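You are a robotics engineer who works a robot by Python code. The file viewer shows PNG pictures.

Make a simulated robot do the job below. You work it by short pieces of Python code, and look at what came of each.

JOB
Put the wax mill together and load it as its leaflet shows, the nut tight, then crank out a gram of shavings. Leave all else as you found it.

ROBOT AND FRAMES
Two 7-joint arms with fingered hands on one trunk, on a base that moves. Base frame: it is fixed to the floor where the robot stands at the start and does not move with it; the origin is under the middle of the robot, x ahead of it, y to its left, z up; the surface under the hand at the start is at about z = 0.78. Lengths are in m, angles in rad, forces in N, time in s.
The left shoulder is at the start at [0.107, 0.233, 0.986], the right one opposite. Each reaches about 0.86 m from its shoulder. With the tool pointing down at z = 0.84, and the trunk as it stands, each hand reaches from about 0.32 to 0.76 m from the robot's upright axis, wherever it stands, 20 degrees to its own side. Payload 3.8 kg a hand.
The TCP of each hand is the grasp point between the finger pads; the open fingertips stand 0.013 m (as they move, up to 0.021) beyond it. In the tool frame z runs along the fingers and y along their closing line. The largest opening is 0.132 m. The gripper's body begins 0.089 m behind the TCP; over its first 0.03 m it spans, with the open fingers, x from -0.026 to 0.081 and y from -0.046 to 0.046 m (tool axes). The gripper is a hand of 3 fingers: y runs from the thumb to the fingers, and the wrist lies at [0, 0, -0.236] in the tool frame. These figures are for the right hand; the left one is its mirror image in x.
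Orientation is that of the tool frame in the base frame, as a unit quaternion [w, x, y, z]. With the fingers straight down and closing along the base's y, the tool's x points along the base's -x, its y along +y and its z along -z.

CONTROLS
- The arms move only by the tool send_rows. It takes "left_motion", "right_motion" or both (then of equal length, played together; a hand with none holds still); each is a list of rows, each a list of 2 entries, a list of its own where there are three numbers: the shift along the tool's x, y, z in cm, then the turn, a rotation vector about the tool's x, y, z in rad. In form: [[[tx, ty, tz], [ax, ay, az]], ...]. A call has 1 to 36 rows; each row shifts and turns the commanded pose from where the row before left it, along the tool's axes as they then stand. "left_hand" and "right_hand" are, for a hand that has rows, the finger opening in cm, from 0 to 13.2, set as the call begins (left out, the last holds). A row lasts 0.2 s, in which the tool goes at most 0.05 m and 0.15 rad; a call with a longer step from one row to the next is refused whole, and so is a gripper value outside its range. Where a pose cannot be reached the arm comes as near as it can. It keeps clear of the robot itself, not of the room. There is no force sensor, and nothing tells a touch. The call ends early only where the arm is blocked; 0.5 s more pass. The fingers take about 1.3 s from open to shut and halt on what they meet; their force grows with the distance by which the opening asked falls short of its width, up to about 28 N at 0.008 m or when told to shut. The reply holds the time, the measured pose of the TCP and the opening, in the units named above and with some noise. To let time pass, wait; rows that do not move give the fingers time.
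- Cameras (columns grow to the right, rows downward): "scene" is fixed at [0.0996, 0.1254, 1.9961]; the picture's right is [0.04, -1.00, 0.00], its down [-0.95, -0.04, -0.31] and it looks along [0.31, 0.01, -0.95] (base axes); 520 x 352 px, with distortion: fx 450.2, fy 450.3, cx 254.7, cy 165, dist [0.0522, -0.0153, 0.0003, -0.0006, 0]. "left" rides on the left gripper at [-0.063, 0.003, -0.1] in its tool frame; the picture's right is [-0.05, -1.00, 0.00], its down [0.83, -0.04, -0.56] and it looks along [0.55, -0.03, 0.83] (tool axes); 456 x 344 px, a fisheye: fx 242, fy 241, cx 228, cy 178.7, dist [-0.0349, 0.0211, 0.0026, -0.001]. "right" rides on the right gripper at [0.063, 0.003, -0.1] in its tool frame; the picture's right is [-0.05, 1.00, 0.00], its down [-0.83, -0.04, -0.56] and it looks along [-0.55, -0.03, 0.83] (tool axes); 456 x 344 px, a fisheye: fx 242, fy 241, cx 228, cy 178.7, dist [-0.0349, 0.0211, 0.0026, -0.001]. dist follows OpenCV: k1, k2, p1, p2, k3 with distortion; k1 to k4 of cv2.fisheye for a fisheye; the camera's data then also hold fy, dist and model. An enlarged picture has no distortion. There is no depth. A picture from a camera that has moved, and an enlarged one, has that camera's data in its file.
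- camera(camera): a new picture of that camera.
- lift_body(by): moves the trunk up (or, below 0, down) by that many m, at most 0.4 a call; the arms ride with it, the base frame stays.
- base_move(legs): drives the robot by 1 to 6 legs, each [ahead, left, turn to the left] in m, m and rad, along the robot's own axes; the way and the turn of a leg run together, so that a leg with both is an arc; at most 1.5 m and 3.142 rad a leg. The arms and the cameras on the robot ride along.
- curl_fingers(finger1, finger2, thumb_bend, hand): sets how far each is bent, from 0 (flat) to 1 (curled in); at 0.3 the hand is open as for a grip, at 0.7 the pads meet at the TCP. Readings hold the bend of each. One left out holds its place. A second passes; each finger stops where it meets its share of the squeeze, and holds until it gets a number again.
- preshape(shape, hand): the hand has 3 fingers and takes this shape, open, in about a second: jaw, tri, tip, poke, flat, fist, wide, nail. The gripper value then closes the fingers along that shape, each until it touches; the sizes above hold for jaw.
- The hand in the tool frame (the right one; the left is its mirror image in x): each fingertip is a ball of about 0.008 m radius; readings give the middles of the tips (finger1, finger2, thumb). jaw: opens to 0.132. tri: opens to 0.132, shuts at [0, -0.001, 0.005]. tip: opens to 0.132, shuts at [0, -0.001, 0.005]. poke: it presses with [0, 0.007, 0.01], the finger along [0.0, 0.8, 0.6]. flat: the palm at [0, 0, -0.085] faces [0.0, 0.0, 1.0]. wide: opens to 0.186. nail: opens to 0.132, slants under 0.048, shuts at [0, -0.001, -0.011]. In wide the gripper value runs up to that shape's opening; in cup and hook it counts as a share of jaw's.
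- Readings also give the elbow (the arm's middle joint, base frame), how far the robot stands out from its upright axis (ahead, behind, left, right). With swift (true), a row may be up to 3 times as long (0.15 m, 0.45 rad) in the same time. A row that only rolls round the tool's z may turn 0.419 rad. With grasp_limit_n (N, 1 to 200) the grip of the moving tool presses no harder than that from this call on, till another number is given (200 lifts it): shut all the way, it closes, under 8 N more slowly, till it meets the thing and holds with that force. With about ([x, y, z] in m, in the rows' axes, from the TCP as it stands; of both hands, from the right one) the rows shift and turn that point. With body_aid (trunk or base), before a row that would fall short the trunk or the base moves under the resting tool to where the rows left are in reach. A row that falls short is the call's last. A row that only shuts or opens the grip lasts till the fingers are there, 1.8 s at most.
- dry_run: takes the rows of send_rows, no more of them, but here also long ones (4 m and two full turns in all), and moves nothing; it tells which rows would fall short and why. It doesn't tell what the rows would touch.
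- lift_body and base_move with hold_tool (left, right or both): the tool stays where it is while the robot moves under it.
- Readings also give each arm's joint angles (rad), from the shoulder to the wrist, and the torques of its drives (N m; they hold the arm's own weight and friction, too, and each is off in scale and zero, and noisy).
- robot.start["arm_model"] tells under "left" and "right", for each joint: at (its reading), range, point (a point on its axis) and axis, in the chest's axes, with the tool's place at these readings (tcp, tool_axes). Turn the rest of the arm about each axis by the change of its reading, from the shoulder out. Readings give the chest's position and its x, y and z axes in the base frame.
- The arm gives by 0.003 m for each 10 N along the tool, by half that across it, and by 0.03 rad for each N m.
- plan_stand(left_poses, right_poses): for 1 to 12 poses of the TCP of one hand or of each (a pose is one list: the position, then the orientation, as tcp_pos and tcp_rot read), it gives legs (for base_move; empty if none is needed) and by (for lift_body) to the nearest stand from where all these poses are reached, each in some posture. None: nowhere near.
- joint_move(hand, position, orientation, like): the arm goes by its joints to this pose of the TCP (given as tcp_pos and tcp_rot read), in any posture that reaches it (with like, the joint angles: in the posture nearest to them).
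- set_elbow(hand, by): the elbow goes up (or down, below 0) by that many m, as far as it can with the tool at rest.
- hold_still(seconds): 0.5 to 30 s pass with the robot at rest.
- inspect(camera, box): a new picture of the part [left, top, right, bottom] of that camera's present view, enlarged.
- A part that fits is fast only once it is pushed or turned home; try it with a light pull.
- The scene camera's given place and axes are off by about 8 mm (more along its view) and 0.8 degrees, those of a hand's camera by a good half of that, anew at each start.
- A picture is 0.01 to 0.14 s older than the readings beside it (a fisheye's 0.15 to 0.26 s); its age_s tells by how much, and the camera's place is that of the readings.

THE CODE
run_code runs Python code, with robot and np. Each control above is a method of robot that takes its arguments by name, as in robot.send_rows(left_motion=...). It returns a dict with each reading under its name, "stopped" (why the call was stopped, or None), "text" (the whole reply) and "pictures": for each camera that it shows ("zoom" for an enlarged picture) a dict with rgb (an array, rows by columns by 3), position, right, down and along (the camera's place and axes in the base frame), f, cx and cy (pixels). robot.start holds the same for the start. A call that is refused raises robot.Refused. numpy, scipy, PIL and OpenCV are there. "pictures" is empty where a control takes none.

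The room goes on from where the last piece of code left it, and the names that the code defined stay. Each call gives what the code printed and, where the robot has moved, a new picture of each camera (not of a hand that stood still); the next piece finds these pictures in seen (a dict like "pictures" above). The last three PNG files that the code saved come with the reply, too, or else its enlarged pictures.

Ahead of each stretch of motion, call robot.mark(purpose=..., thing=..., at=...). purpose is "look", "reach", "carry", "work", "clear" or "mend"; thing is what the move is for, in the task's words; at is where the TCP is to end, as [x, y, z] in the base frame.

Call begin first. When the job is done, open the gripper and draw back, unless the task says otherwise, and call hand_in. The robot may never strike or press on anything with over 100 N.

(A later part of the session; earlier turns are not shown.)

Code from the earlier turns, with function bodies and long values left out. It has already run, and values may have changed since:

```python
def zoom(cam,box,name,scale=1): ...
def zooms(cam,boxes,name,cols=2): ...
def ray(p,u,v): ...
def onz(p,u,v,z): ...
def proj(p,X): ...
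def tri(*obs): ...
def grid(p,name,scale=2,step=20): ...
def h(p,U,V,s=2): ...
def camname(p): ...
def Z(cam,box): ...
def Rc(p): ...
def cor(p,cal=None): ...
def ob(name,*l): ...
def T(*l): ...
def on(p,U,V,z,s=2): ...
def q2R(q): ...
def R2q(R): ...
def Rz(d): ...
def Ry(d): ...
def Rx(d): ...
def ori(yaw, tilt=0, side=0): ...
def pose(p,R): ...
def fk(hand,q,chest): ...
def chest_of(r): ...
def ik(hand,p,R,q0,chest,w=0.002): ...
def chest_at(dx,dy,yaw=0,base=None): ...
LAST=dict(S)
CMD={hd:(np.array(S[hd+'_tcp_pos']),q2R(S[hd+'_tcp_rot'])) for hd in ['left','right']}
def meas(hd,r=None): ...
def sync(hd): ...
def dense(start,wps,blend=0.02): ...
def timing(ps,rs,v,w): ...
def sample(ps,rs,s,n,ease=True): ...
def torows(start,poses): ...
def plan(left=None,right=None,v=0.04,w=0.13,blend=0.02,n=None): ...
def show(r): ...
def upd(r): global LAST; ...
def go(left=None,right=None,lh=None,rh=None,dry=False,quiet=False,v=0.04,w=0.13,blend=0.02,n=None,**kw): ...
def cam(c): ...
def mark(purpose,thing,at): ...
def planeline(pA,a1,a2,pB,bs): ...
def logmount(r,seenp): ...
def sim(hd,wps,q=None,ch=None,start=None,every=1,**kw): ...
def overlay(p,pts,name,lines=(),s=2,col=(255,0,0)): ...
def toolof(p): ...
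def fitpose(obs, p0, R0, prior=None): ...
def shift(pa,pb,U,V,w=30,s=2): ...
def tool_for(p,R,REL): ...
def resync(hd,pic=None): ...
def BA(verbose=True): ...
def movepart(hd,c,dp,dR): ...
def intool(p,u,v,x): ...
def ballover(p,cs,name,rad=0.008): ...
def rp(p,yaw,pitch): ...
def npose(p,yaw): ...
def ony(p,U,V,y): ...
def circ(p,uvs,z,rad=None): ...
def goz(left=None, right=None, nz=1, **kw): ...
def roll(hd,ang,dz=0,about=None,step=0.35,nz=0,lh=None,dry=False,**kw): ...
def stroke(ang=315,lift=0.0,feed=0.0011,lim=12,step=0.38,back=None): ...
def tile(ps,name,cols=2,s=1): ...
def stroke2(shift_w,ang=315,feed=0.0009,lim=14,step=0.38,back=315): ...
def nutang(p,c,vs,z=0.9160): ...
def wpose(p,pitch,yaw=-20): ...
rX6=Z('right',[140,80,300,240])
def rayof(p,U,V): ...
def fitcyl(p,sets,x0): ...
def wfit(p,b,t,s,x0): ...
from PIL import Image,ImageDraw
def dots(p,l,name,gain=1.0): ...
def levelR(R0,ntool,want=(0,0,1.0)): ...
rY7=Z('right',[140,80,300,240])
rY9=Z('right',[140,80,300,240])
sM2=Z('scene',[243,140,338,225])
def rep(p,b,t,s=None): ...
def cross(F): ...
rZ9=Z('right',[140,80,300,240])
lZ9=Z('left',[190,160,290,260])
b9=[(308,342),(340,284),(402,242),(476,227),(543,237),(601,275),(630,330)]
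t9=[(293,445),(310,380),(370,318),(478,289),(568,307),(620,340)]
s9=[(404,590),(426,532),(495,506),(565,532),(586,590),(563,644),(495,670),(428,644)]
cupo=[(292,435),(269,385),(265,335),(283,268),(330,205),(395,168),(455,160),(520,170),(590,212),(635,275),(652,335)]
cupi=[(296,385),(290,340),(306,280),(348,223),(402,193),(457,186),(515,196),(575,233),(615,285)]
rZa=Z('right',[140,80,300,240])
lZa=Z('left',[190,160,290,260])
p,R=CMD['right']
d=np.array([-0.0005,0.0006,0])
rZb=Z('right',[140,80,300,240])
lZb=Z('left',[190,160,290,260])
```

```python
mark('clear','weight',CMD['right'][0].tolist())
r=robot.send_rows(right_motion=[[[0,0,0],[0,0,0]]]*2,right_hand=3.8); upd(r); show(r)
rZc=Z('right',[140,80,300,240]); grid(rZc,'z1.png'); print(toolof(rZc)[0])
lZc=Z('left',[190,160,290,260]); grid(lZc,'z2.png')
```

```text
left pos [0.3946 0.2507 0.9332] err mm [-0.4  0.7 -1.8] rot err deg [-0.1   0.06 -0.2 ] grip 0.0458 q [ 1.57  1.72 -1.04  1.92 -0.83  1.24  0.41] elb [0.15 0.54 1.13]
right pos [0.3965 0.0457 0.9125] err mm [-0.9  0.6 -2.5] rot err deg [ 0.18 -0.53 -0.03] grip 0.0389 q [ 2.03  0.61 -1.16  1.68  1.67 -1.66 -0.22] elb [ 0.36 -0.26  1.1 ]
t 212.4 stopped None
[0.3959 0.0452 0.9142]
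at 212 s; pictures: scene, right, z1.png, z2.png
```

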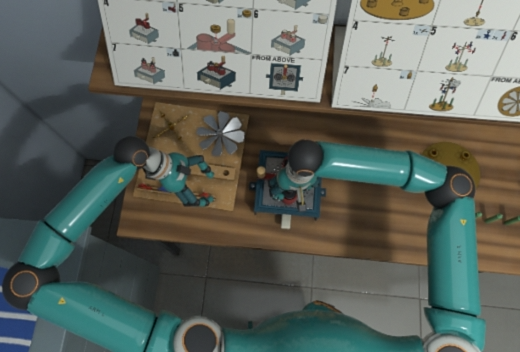

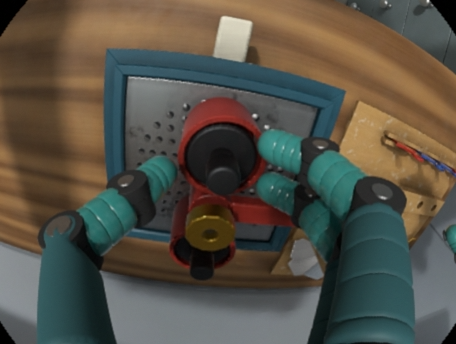

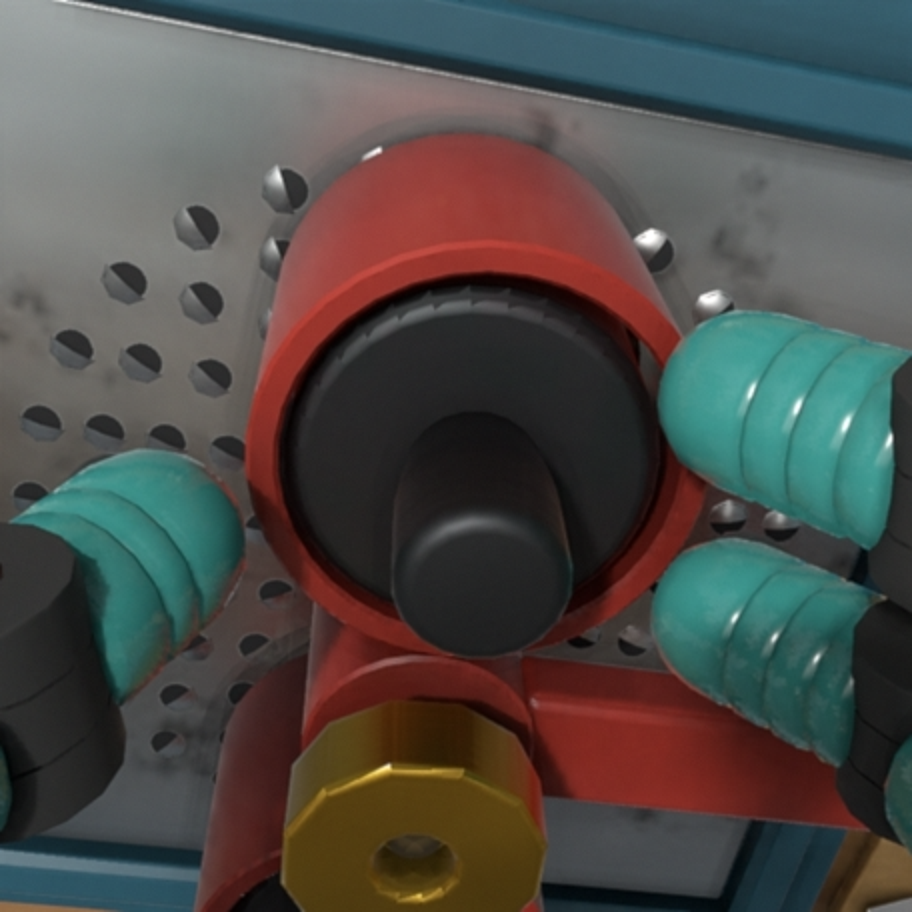

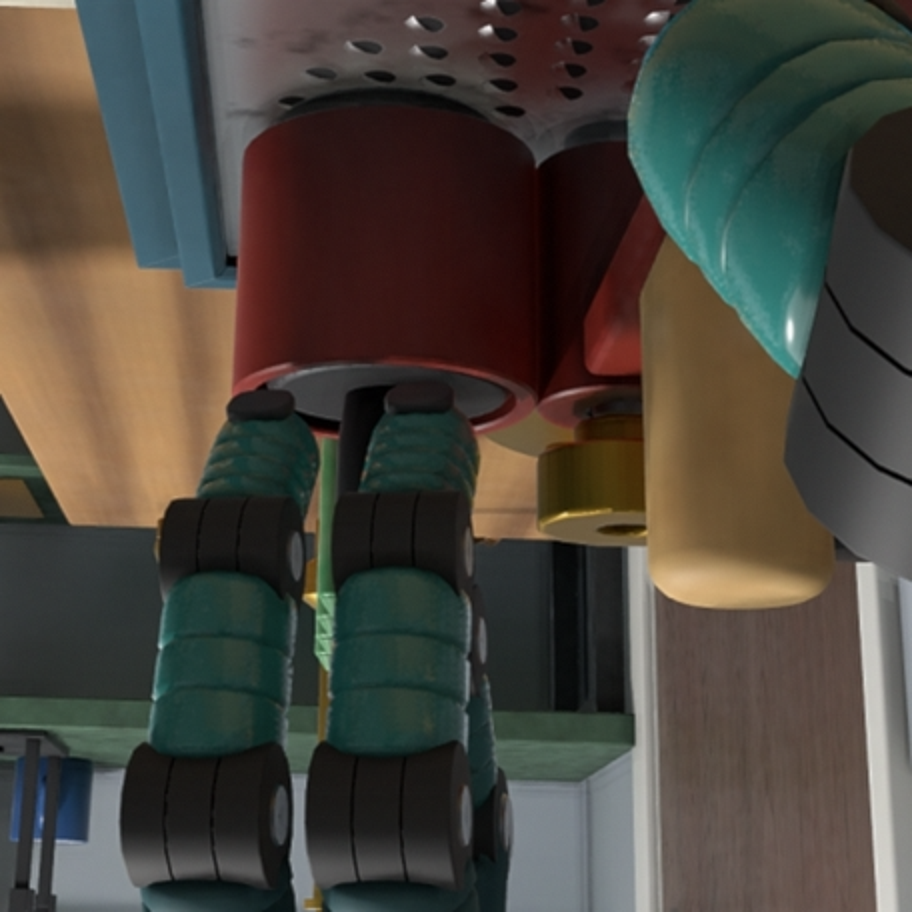

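```python
for p_,uv in ((rZc,(414,868)),(rY9,(338,204)),(rY7,(342,73)),(rX6,(402,826)),(rZa,(423,737)),(sM2,(523,298))):
    print(on(p_,*uv,0.916))
print(T((rZc,414,868),(rY9,338,204),(rY7,342,73),(rX6,402,826)))
print('knob',on(sM2,276,250,0.938), ony(lZc,742,585,0.12))
AX=np.array([0.434,0.046])
def circ_wps(a0,a1,R,rad,z,step=15,c=AX):
    n=int(round(abs(a1-a0)/step)); out=[]
    for a in np.radians(np.linspace(a0,a1,n+1)):
        k=np.array([c[0]+rad*np.cos(a),c[1]+rad*np.sin(a),z])
        out.append((k-0.005*R[:,2]-0.003*R[:,1],R))
    return out
print(np.round(robot.start['arm_model']['right']['range'],2).tolist())
p,R=CMD['right']
for yw,tl,sd in ((0,18,0),(20,19,0),(-15,19,0)):
    print(yw,tl,sd); Rk=ori(yw,tl,sd); cw=circ_wps(87,447,Rk,0.074,0.918,step=30)
    sim('right',[(p+np.array([0,0,0.045]),R),(cw[0][0]+np.array([0,0,0.045]),Rk)]+cw,every=2)
```

```text
[0.4335 0.0451 0.916 ]
[0.4342 0.0463 0.916 ]
[0.4335 0.0445 0.916 ]
[0.435  0.0457 0.916 ]
[0.4346 0.0459 0.916 ]
[0.4333 0.0458 0.916 ]
(array([0.4337, 0.0455, 0.9165]), [0.0006, 0.001, 0.001, 0.0007])
knob [0.4392 0.1206 0.938 ] [0.4386 0.12   0.9359]
[[-1.15, 2.97], [-0.4, 2.57], [-2.57, 2.57], [0.03, 2.51], [-2.86, 2.86], [-2.01, 2.01], [-3.0, 3.0]]
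0 18 0
   [0.397 0.045 0.934] 0.0 [ 2.06  0.61 -1.14  1.66  1.71 -1.69 -0.23] elb [ 0.36 -0.26  1.12] wr [0.4  0.03 1.17] shelf 0.1
   [0.417 0.081 0.964] 0.0 [ 2.18  0.53 -1.17  1.59  1.61 -1.69 -0.11] elb [ 0.35 -0.22  1.15] wr [0.38 0.07 1.2 ] shelf 0.123
   [0.436 0.117 0.941] 0.0 [ 2.21  0.41 -1.27  1.54  1.43 -1.64  0.03] elb [ 0.35 -0.18  1.14] wr [0.36 0.12 1.17] shelf 0.146
   [0.379 0.09  0.923] 0.0 [ 2.17  0.48 -1.27  1.83  1.43 -1.67  0.24] elb [ 0.35 -0.21  1.14] wr [0.31 0.09 1.15] shelf 0.202
   [0.365 0.019 0.923] 0.0 [ 2.12  0.68 -1.24  2.08  1.46 -1.68  0.28] elb [ 0.35 -0.27  1.14] wr [0.29 0.02 1.15] shelf 0.211
   [ 0.421 -0.027  0.923] 0.0 [ 2.06  0.84 -1.24  2.02  1.43 -1.63  0.07] elb [ 0.34 -0.33  1.13] wr [ 0.35 -0.03  1.15] shelf 0.153
   [ 0.488 -0.002  0.923] 0.0 [ 2.08  0.74 -1.26  1.72  1.4  -1.58 -0.13] elb [ 0.35 -0.29  1.13] wr [ 0.42 -0.    1.15] shelf 0.087
   [0.499 0.07  0.923] 0.0 [ 2.13  0.52 -1.28  1.48  1.39 -1.58 -0.15] elb [ 0.36 -0.22  1.13] wr [0.43 0.07 1.15] shelf 0.08
   [0.451 0.112 0.923] 0.0 [ 2.17  0.41 -1.28  1.52  1.39 -1.61  0.  ] elb [ 0.35 -0.19  1.13] wr [0.38 0.11 1.15] shelf 0.131
   [0.436 0.117 0.923] 0.0 [ 2.17  0.4  -1.28  1.56  1.4  -1.63  0.05] elb [ 0.35 -0.18  1.13] wr [0.36 0.12 1.15] shelf 0.145
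20 19 0
   [0.397 0.045 0.934] 0.0 [ 2.06  0.61 -1.14  1.66  1.71 -1.69 -0.23] elb [ 0.36 -0.26  1.12] wr [0.4  0.03 1.17] shelf 0.1
   [0.417 0.08  0.964] 0.0 [ 2.15  0.55 -1.15  1.62  1.6  -1.67 -0.28] elb [ 0.35 -0.23  1.14] wr [0.38 0.06 1.2 ] shelf 0.122
   [0.437 0.117 0.943] 0.0 [ 2.16  0.48 -1.22  1.63  1.41 -1.56 -0.3 ] elb [ 0.35 -0.21  1.14] wr [0.37 0.09 1.17] shelf 0.142
   [0.381 0.091 0.923] 0.0 [ 2.12  0.54 -1.23  1.9   1.39 -1.59 -0.1 ] elb [ 0.36 -0.23  1.13] wr [0.31 0.06 1.15] shelf 0.197
   [0.366 0.02  0.923] 0.0 [ 2.06  0.75 -1.2   2.14  1.42 -1.6  -0.07] elb [ 0.35 -0.3   1.13] wr [ 0.29 -0.01  1.15] shelf 0.208
   [ 0.421 -0.028  0.923] 0.0 [ 2.    0.91 -1.18  2.08  1.42 -1.54 -0.3 ] elb [ 0.33 -0.35  1.12] wr [ 0.35 -0.05  1.15] shelf 0.15
   [ 0.489 -0.002  0.923] 0.0 [ 2.02  0.8  -1.21  1.78  1.4  -1.5  -0.49] elb [ 0.35 -0.32  1.12] wr [ 0.42 -0.03  1.15] shelf 0.084
   [0.5   0.069 0.923] 0.0 [ 2.08  0.59 -1.24  1.56  1.38 -1.5  -0.49] elb [ 0.36 -0.25  1.12] wr [0.43 0.04 1.15] shelf 0.077
   [0.452 0.112 0.923] 0.0 [ 2.12  0.48 -1.24  1.61  1.37 -1.53 -0.33] elb [ 0.36 -0.21  1.12] wr [0.38 0.09 1.15] shelf 0.127
   [0.437 0.117 0.923] 0.0 [ 2.12  0.47 -1.24  1.64  1.37 -1.55 -0.29] elb [ 0.36 -0.21  1.12] wr [0.37 0.09 1.15] shelf 0.142
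-15 19 0
   [0.397 0.045 0.934] 0.0 [ 2.06  0.61 -1.14  1.66  1.71 -1.69 -0.23] elb [ 0.36 -0.26  1.12] wr [0.4  0.03 1.17] shelf 0.1
   [0.411 0.071 0.963] 0.0 [ 2.17  0.54 -1.17  1.6   1.65 -1.71 -0.05] elb [ 0.35 -0.23  1.14] wr [0.39 0.07 1.2 ] shelf 0.119
   [0.428 0.103 0.966] 0.0 [ 2.25  0.43 -1.24  1.51  1.53 -1.72  0.17] elb [ 0.35 -0.18  1.16] wr [0.37 0.11 1.19] shelf 0.141
   [0.42  0.114 0.923] 0.0 [ 2.22  0.36 -1.31  1.55  1.43 -1.69  0.35] elb [ 0.35 -0.17  1.14] wr [0.35 0.13 1.15] shelf 0.164
   [0.364 0.066 0.923] 0.0 [ 2.19  0.49 -1.29  1.89  1.48 -1.73  0.55] elb [ 0.35 -0.21  1.15] wr [0.29 0.09 1.15] shelf 0.218
   [ 0.38  -0.006  0.923] 0.0 [ 2.13  0.71 -1.27  2.06  1.47 -1.72  0.49] elb [ 0.35 -0.28  1.14] wr [0.31 0.01 1.15] shelf 0.197
   [ 0.452 -0.025  0.923] 0.0 [ 2.1   0.77 -1.29  1.87  1.42 -1.66  0.24] elb [ 0.35 -0.3   1.14] wr [ 0.38 -0.01  1.15] shelf 0.124
   [0.502 0.03  0.923] 0.0 [ 2.14  0.58 -1.32  1.54  1.39 -1.63  0.1 ] elb [ 0.36 -0.24  1.13] wr [0.43 0.05 1.15] shelf 0.078
   [0.476 0.099 0.923] 0.0 [ 2.19  0.39 -1.32  1.41  1.4  -1.65  0.17] elb [ 0.35 -0.18  1.14] wr [0.4  0.12 1.15] shelf 0.107
   [0.436 0.117 0.923] 0.0 [ 2.21  0.35 -1.31  1.49  1.42 -1.68  0.29] elb [ 0.35 -0.16  1.14] wr [0.36 0.14 1.15] shelf 0.149
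at 212 s; pictures: none, as the robot has not moved
```

```python
Rk=ori(0,17)
KN=np.array([0.439,0.120,0.9185])
tk=KN-0.005*Rk[:,2]-0.002*Rk[:,1]
tkc=tk+np.array([0.0005,0,0.0015])
p,R=CMD['right']
mark('reach','crank knob',tk.tolist())
wps=[(p+np.array([0,0.002,0.05]),R),(tkc+np.array([-0.004,-0.004,0.048]),Rk),(tkc+np.array([0,0,0.02]),Rk),(tkc,Rk)]
r=goz(right=wps,nz=3,v=0.03,blend=0.012)
rK=Z('right',[140,80,300,240]); grid(rK,'z1.png'); print(toolof(rK)[0],tk)
lK=Z('left',[190,160,290,260]); grid(lK,'z2.png')
```

```text
left pos [0.3947 0.2507 0.9333] err mm [-0.3  0.7 -1.7] rot err deg [-0.1   0.01 -0.36] grip 0.0458 q [ 1.56  1.72 -1.04  1.92 -0.83  1.23  0.4 ] elb [0.15 0.53 1.14]
right pos [0.438  0.1197 0.9227] err mm [-0.   1.7 -2.1] rot err deg [ 0.1  -0.25  0.13] grip 0.0389 q [ 2.16  0.39 -1.28  1.53  1.4  -1.62  0.03] elb [ 0.35 -0.18  1.14]
t 214.7 stopped None
[0.4359 0.1179 0.9239] [0.4375 0.118  0.9233]
at 215 s; pictures: scene, right, z1.png, z2.png
```

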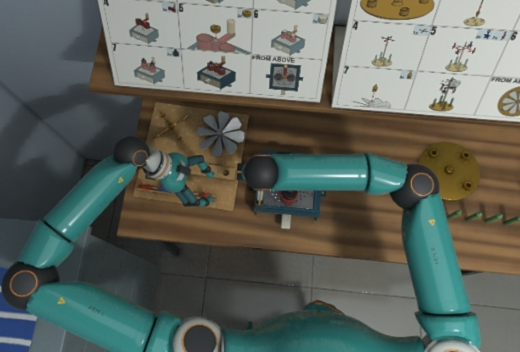

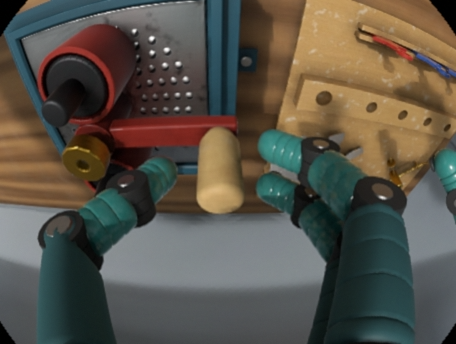

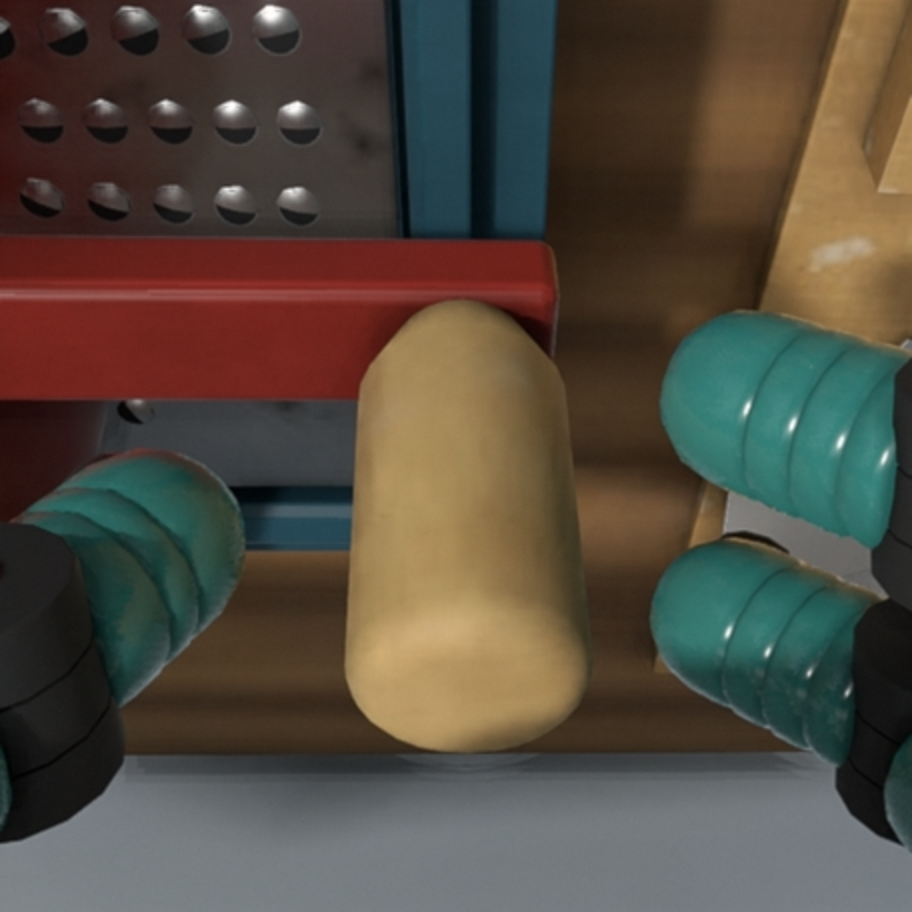

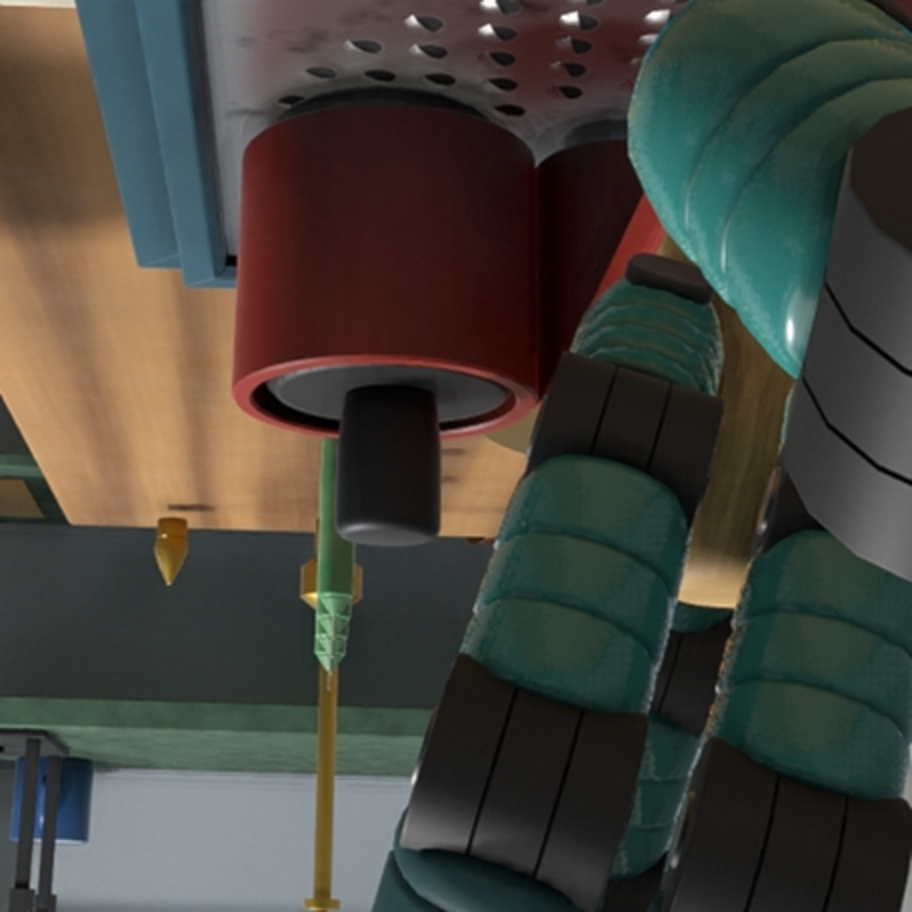

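```python
kp=[(346,665),(365,715),(410,745),(468,753),(530,742),(575,710),(590,665)]
pT,RT=toolof(rK)
for z in (0.934,0.936,0.938):
    c,e=circ(rK,kp,z); print(z,c,e,RT.T@(np.r_[c[:2],0.9185]-pT))
ref0=Z('left',[200,185,276,243]); grid(ref0,'z2.png')
r=robot.send_rows(right_motion=[[[0,0,0],[0,0,0]]]*2,right_hand=1.1,grasp_limit_n=12); upd(r); show(r)
rK2=Z('right',[140,80,300,240]); grid(rK2,'z1.png'); print(LAST['right_fingertips'],LAST['right_bend'])
```

```text
0.934 [0.4423 0.1188 0.0108] 0.0005 [-0.0045  0.0009  0.007 ]
0.936 [0.4393 0.119  0.0104] 0.00049 [-0.0017  0.001   0.0061]
0.938 [0.4364 0.1192 0.0101] 0.00047 [0.0011 0.0012 0.0053]
left pos [0.3947 0.2506 0.9333] err mm [-0.3  0.6 -1.7] rot err deg [-0.1   0.01 -0.36] grip 0.0458 q [ 1.56  1.72 -1.04  1.92 -0.83  1.23  0.4 ] elb [0.15 0.53 1.14]
right pos [0.4383 0.1192 0.923 ] err mm [ 0.3  1.2 -1.8] rot err deg [ 0.1  -0.25  0.13] grip 0.0155 q [ 2.16  0.39 -1.28  1.53  1.4  -1.62  0.03] elb [ 0.35 -0.18  1.14]
t 216.3 stopped None
[[0.0117, 0.0139, 0.0033], [-0.0119, 0.0137, 0.0054], [-0.0004, -0.0149, 0.003]] [0.67, 0.66, 0.65]
at 216 s; pictures: scene, right, z2.png, z1.png
```

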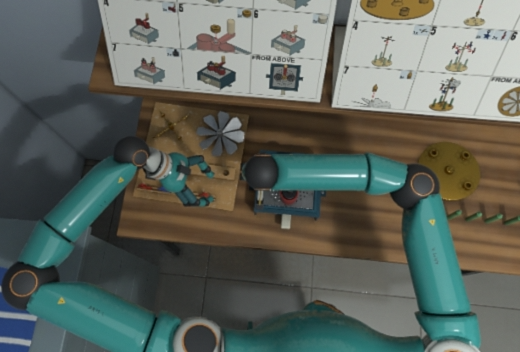

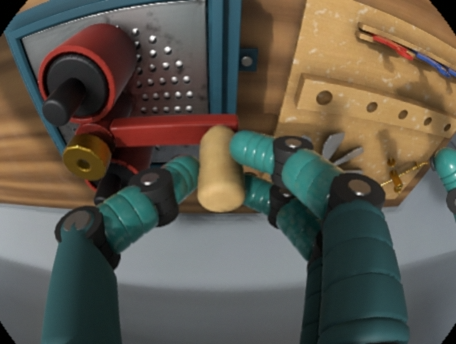

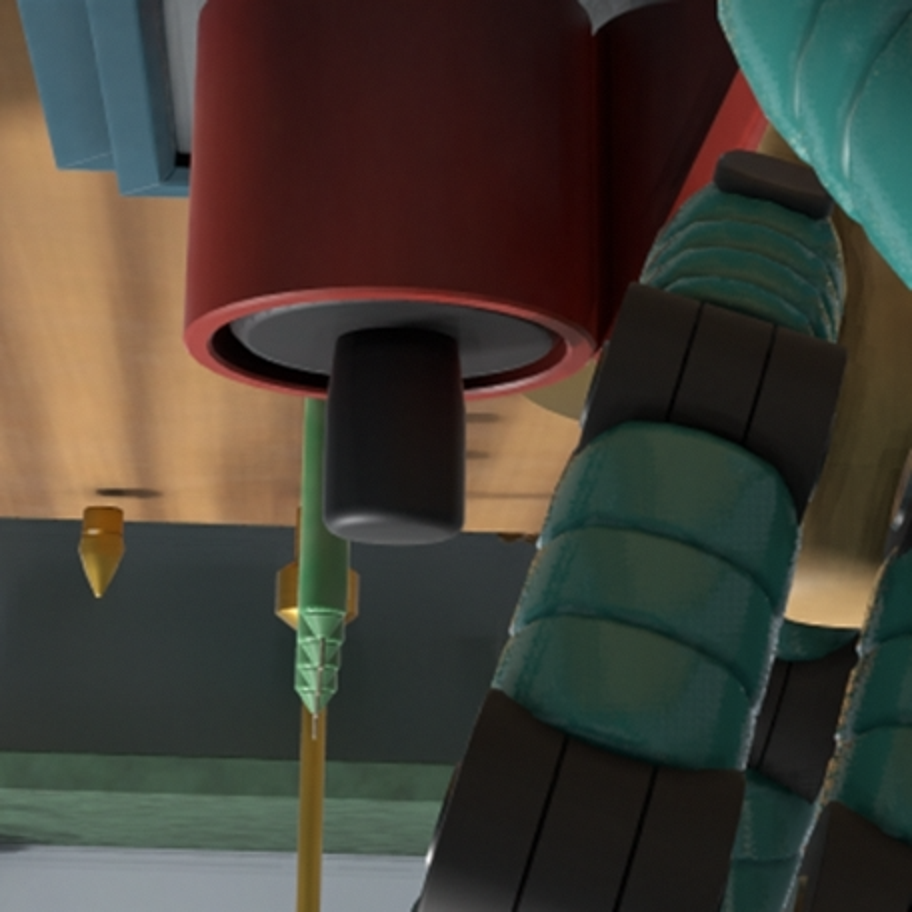

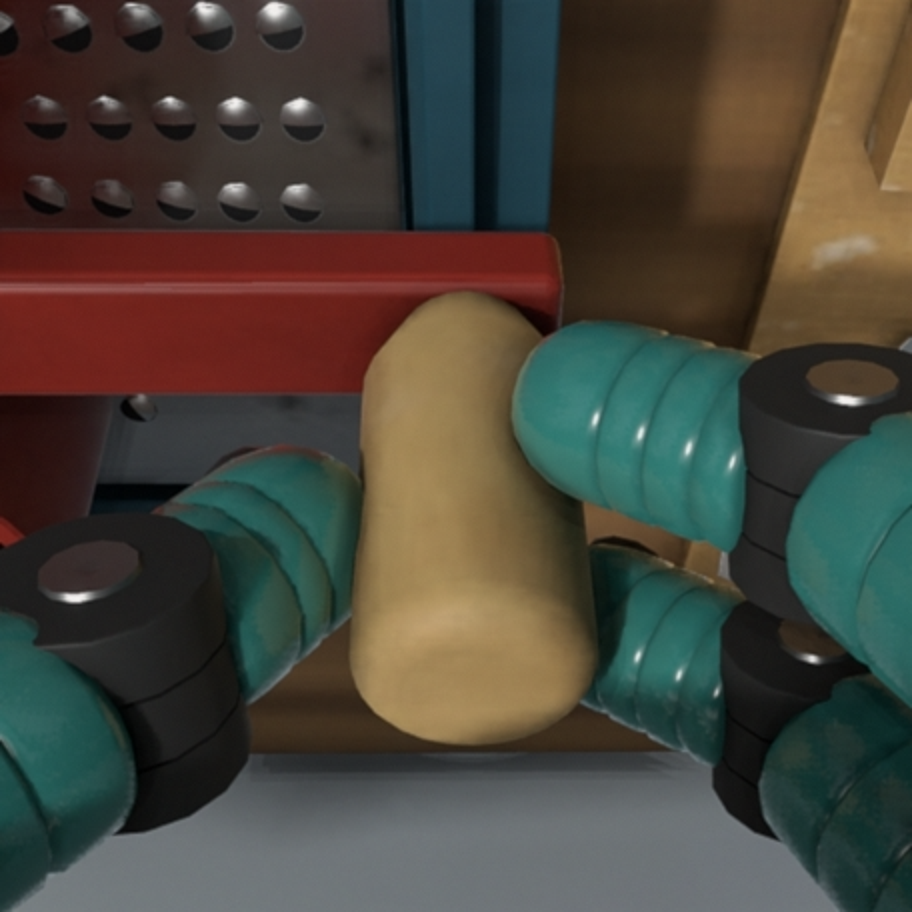

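```python
rN_=Z('right',[40,110,130,200]); grid(rN_,'z3.png')
RAD=0.0748; A0=86.5
p,R=CMD['right']
CC=p-RAD*np.array([np.cos(np.radians(A0)),np.sin(np.radians(A0)),0]); ANG=A0
print('cmd centre',CC)
def crank(steps,lagk=0.0012,dry=False):
    """steps: degrees per row; the radius is widened a little with speed to undo the follower's lag"""
    global ANG
    p,R=CMD['right']; rows=[]; a=ANG
    for i,s in enumerate(steps):
        a+=s
        sm=0 if i==len(steps)-1 else (abs(s)+abs(steps[i+1]))/2
        rad=RAD+lagk*(sm/15.0)**2
        q=CC+rad*np.array([np.cos(np.radians(a)),np.sin(np.radians(a)),0])
        rows.append([(100*(R.T@(q-p))).tolist(),[0,0,0]]); p=q
    if dry: print(robot.dry_run(right_motion=rows)['text'][:300]); return
    r=robot.send_rows(right_motion=rows); upd(r)
    if r['stopped'] is None: CMD['right']=(p,R); ANG=a
    show(r); print('angle',ANG,'turns',(ANG-A0)/360, LAST['right_fingertips'])
    return r
mark('work','crank',(CC+RAD*np.array([-1,0.06,0])).tolist())
r=crank([4,8,12,14,14,14,12,8,4,0,0])
rK3=Z('right',[140,80,300,240]); grid(rK3,'z1.png')
lK3=Z('left',[170,130,300,260]); grid(lK3,'z2.png')
```

```text
cmd centre [0.4335 0.0433 0.9248]
left pos [0.3946 0.2508 0.9333] err mm [-0.4  0.8 -1.7] rot err deg [-0.1   0.06 -0.2 ] grip 0.0458 q [ 1.57  1.73 -1.03  1.92 -0.83  1.24  0.41] elb [0.15 0.53 1.14]
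right pos [0.3576 0.0485 0.9229] err mm [-1.2  0.6 -1.9] rot err deg [ 0.1  -0.14  0.13] grip 0.0139 q [ 2.15  0.59 -1.25  2.01  1.47 -1.68  0.3 ] elb [ 0.36 -0.24  1.14]
t 218.7 stopped None
angle 176.5 turns 0.25 [[0.0121, 0.0132, 0.0056], [-0.0125, 0.016, 0.0053], [0.0006, -0.0143, 0.0027]]
at 219 s; pictures: scene, right, z3.png, z1.png, z2.png
```

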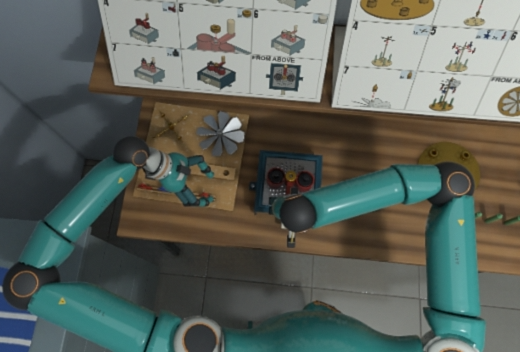

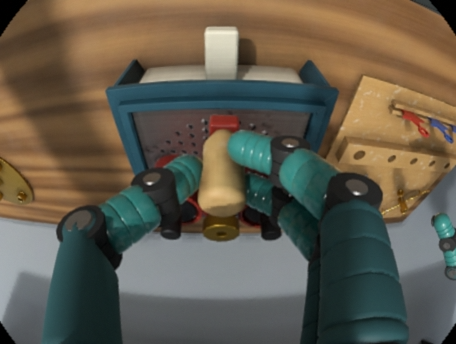

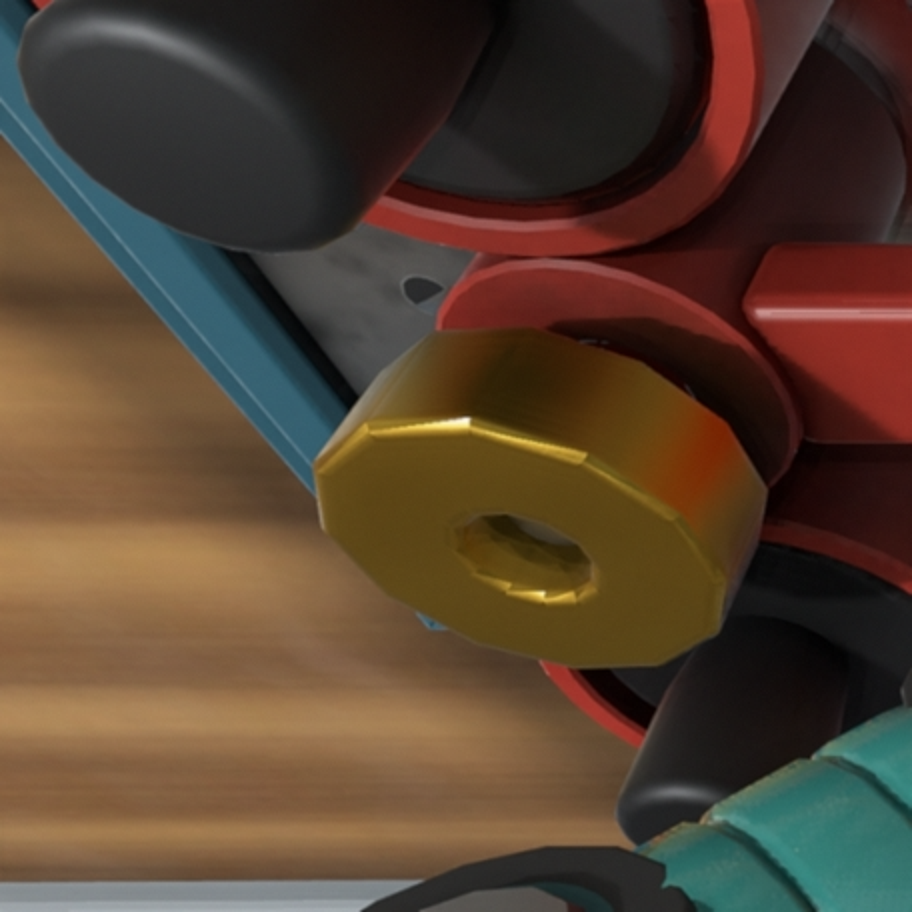

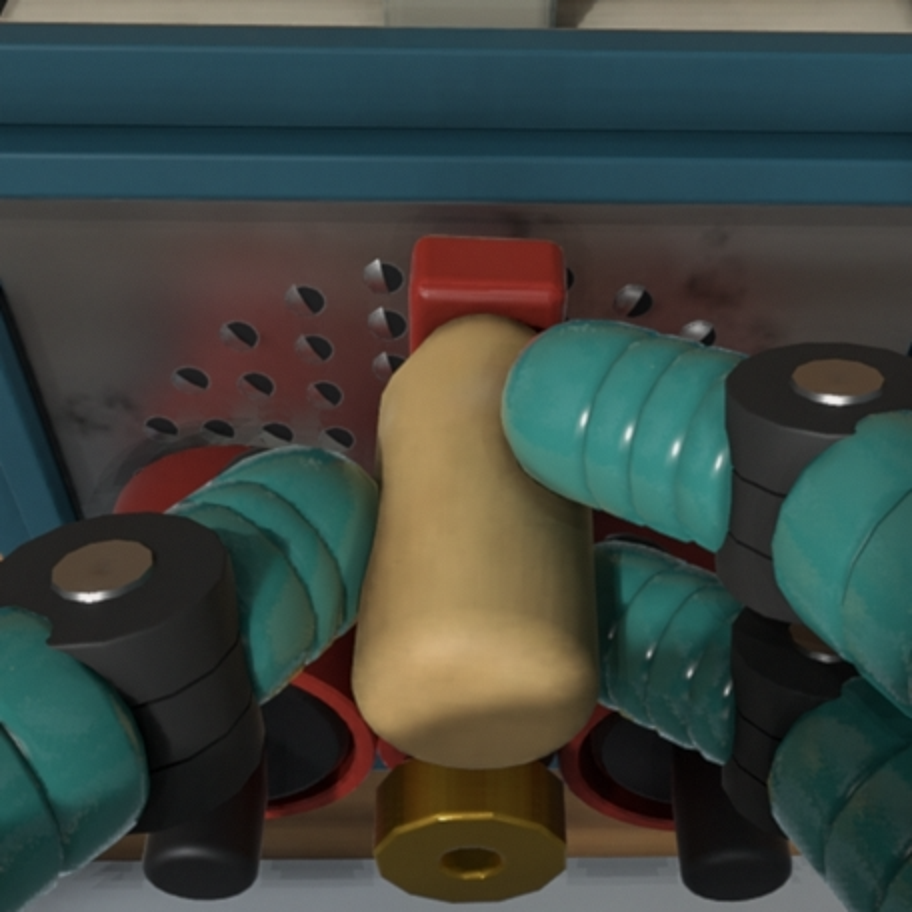

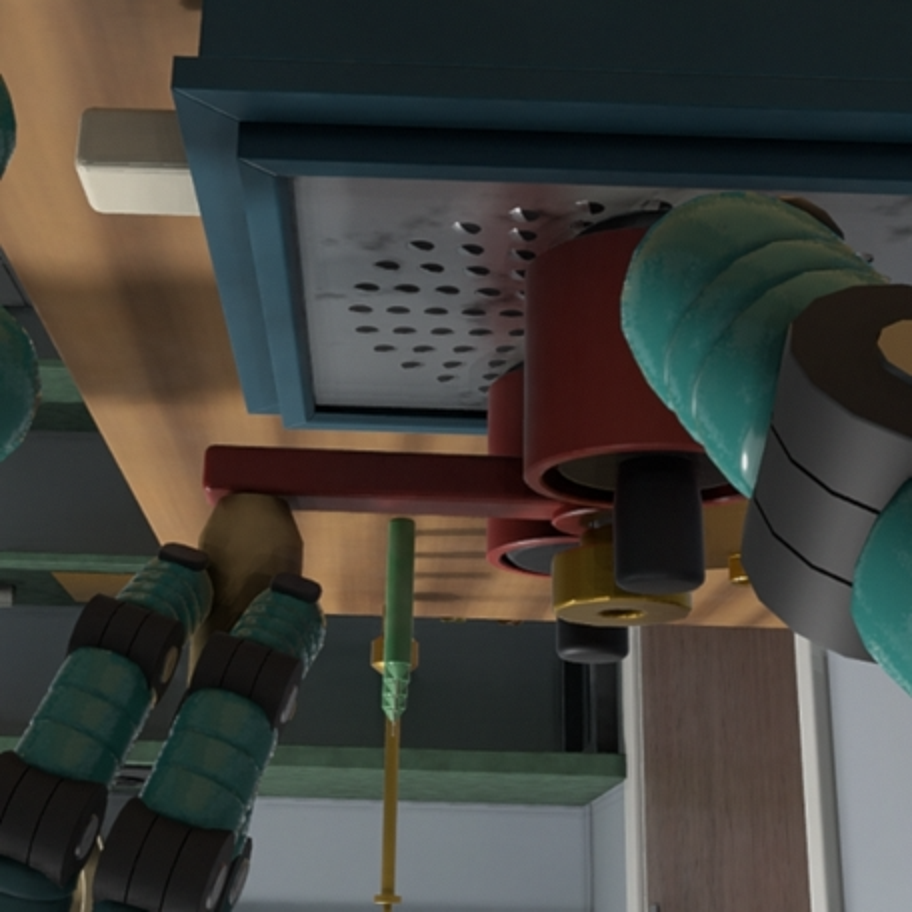

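```python
print('nut',on(rK3,472,858,0.916),ony(lK3,621,612,0.0455),'before',ony(lZc,622,528,0.0455), on(rN_,524,557,0.916))
print(T((rK3,472,858),(lK3,621,612)))
import cv2
def enh(p,box):
    a=np.asarray(p['rgb']).astype(np.float32); x0,y0,x1,y1=[int(v/2) for v in box]
    g=a[y0:y1,x0:x1].mean(2); g=cv2.GaussianBlur(g,(0,0),0.8); g=g/cv2.GaussianBlur(g,(0,0),7)
    return cv2.resize(np.clip(128+(g-1)*2500,0,255).astype(np.uint8),None,fx=3.4,fy=3.4,interpolation=cv2.INTER_CUBIC)
A=enh(rK2,(330,280,620,770)); B=enh(rK3,(335,304,625,794))
h=min(A.shape[0],B.shape[0]); Image.fromarray(np.hstack([A[:h],B[:h]])).save('z1.png')
sK=Z('scene',[243,140,338,225]); grid(sK,'z2.png')
```

```text
nut [0.4323 0.0444 0.916 ] [0.4321 0.0455 0.9145] before [0.4313 0.0455 0.9146] [0.432 0.044 0.916]
(array([0.4325, 0.0445, 0.915 ]), [0.0008, 0.0008])
at 219 s; pictures: z1.png, z2.png
```

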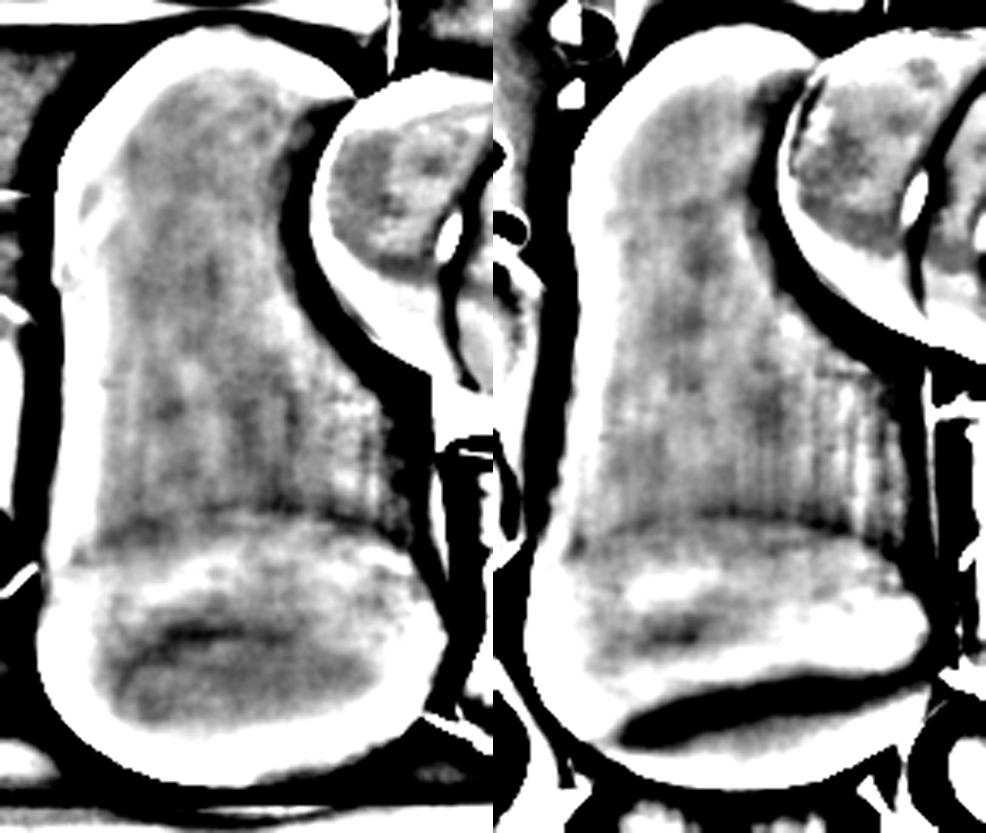

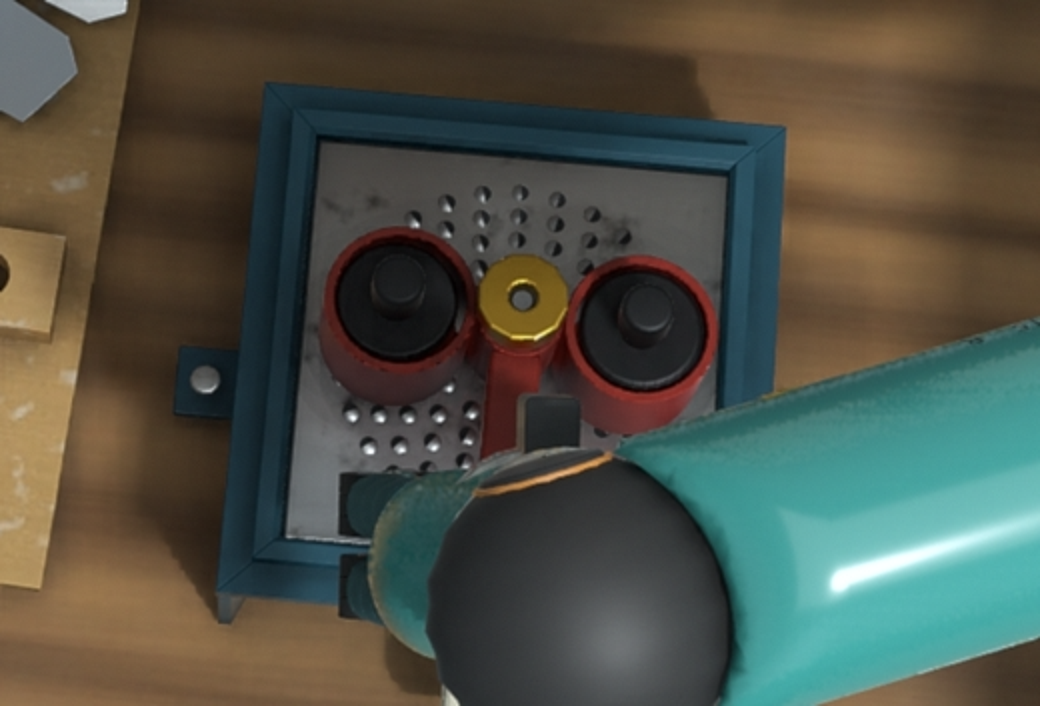

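```python
CC=CC+np.array([0.0007,0,0]); RAD=0.0745
mark('work','crank',(CC+RAD*np.array([0.06,1,0])).tolist())
r=crank([4,9]+[13.5]*18+[9,5,0,0],lagk=0.0008)
rK4=Z('right',[140,80,300,240]); grid(rK4,'z1.png')
ref1=Z('left',[200,185,276,243]); grid(ref1,'z2.png')
```

```text
left pos [0.3947 0.2506 0.9331] err mm [-0.3  0.6 -1.9] rot err deg [-0.1   0.06 -0.2 ] grip 0.0458 q [ 1.56  1.72 -1.04  1.92 -0.83  1.23  0.41] elb [0.15 0.53 1.14]
right pos [0.4369 0.1194 0.923 ] err mm [-1.8  1.7 -1.8] rot err deg [ 0.1  -0.25  0.13] grip 0.0105 q [ 2.17  0.39 -1.28  1.53  1.41 -1.61  0.03] elb [ 0.35 -0.18  1.13]
t 223.6 stopped None
angle 446.5 turns 1.0 [[0.0121, 0.0132, 0.0056], [-0.0123, 0.0124, 0.0044], [-0.0001, -0.0147, 0.0039]]
at 224 s; pictures: scene, right, z1.png, z2.png
```

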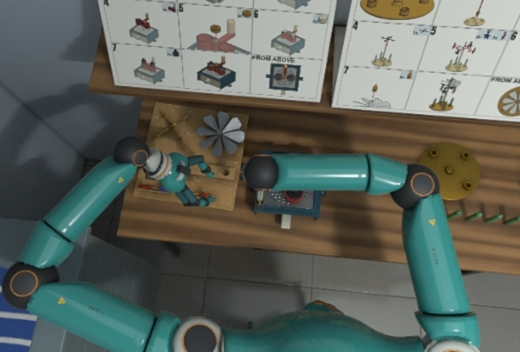

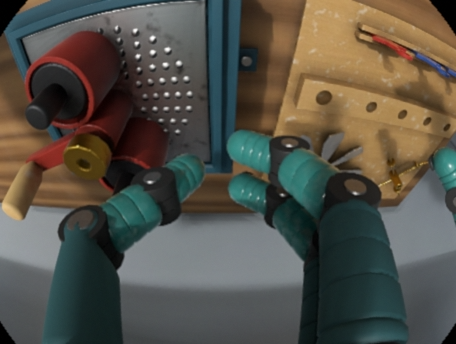

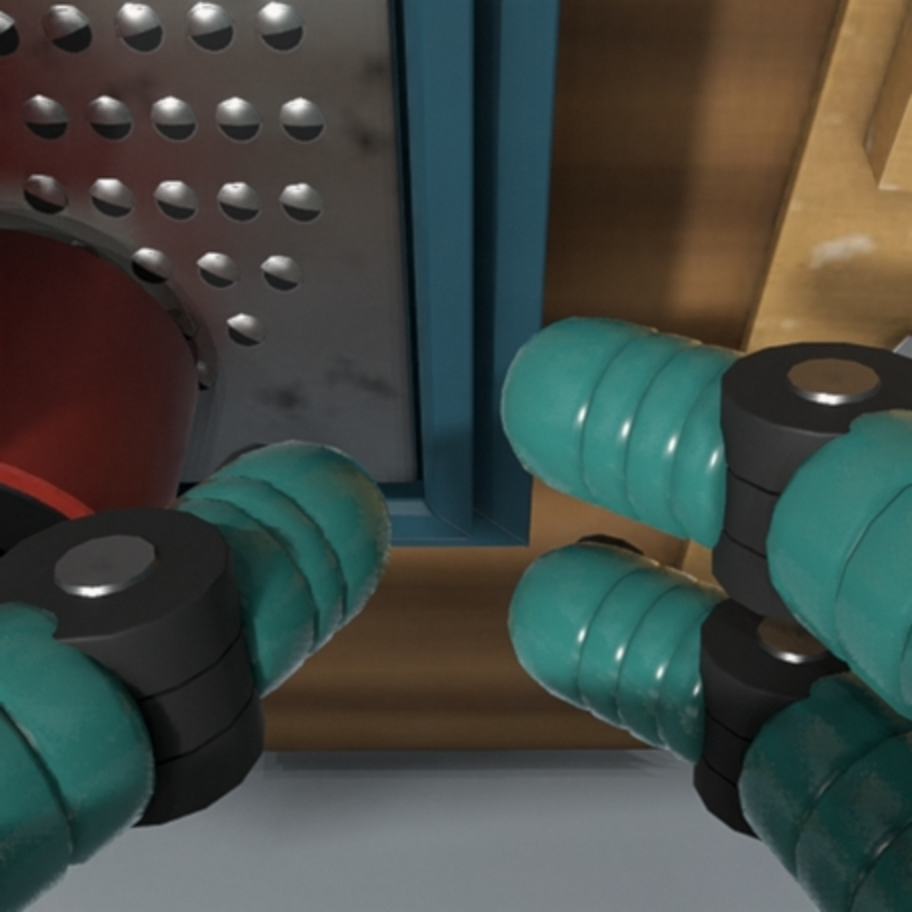

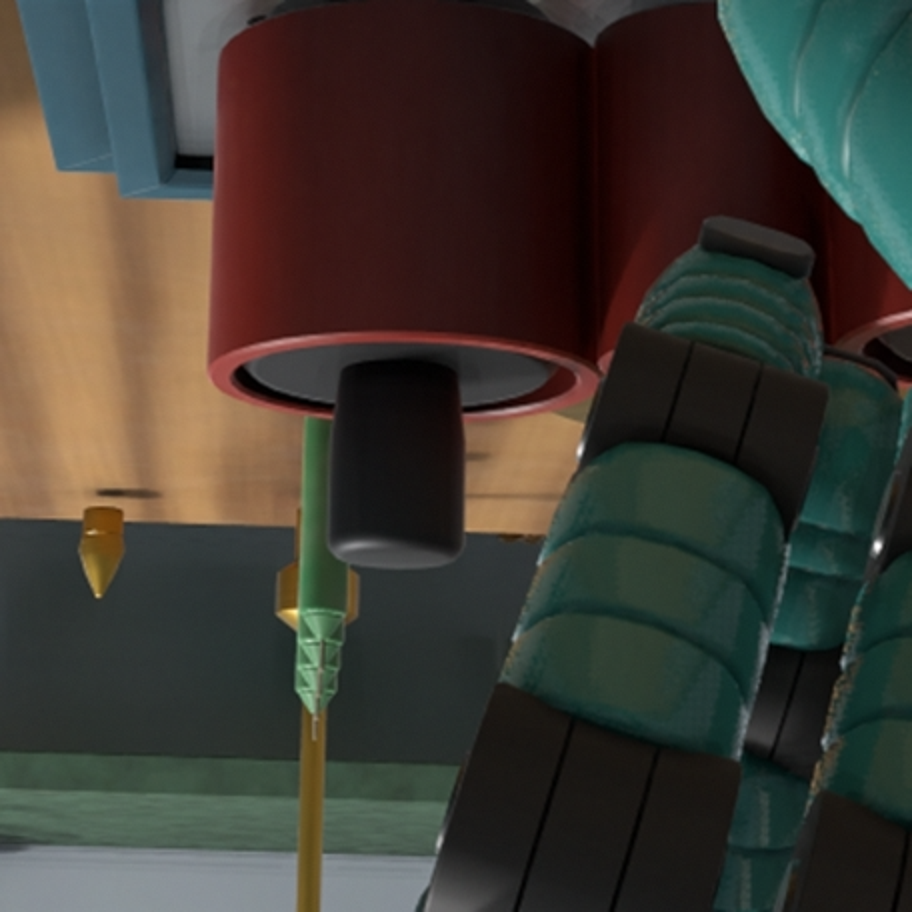

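```python
sK2=Z('scene',[243,140,338,225]); grid(sK2,'z1.png')
rK5=Z('right',[0,20,200,230]); grid(rK5,'z2.png')
lK5=Z('left',[170,130,300,260]); grid(lK5,'z3.png')
```

```text
at 224 s; pictures: z1.png, z2.png, z3.png
```

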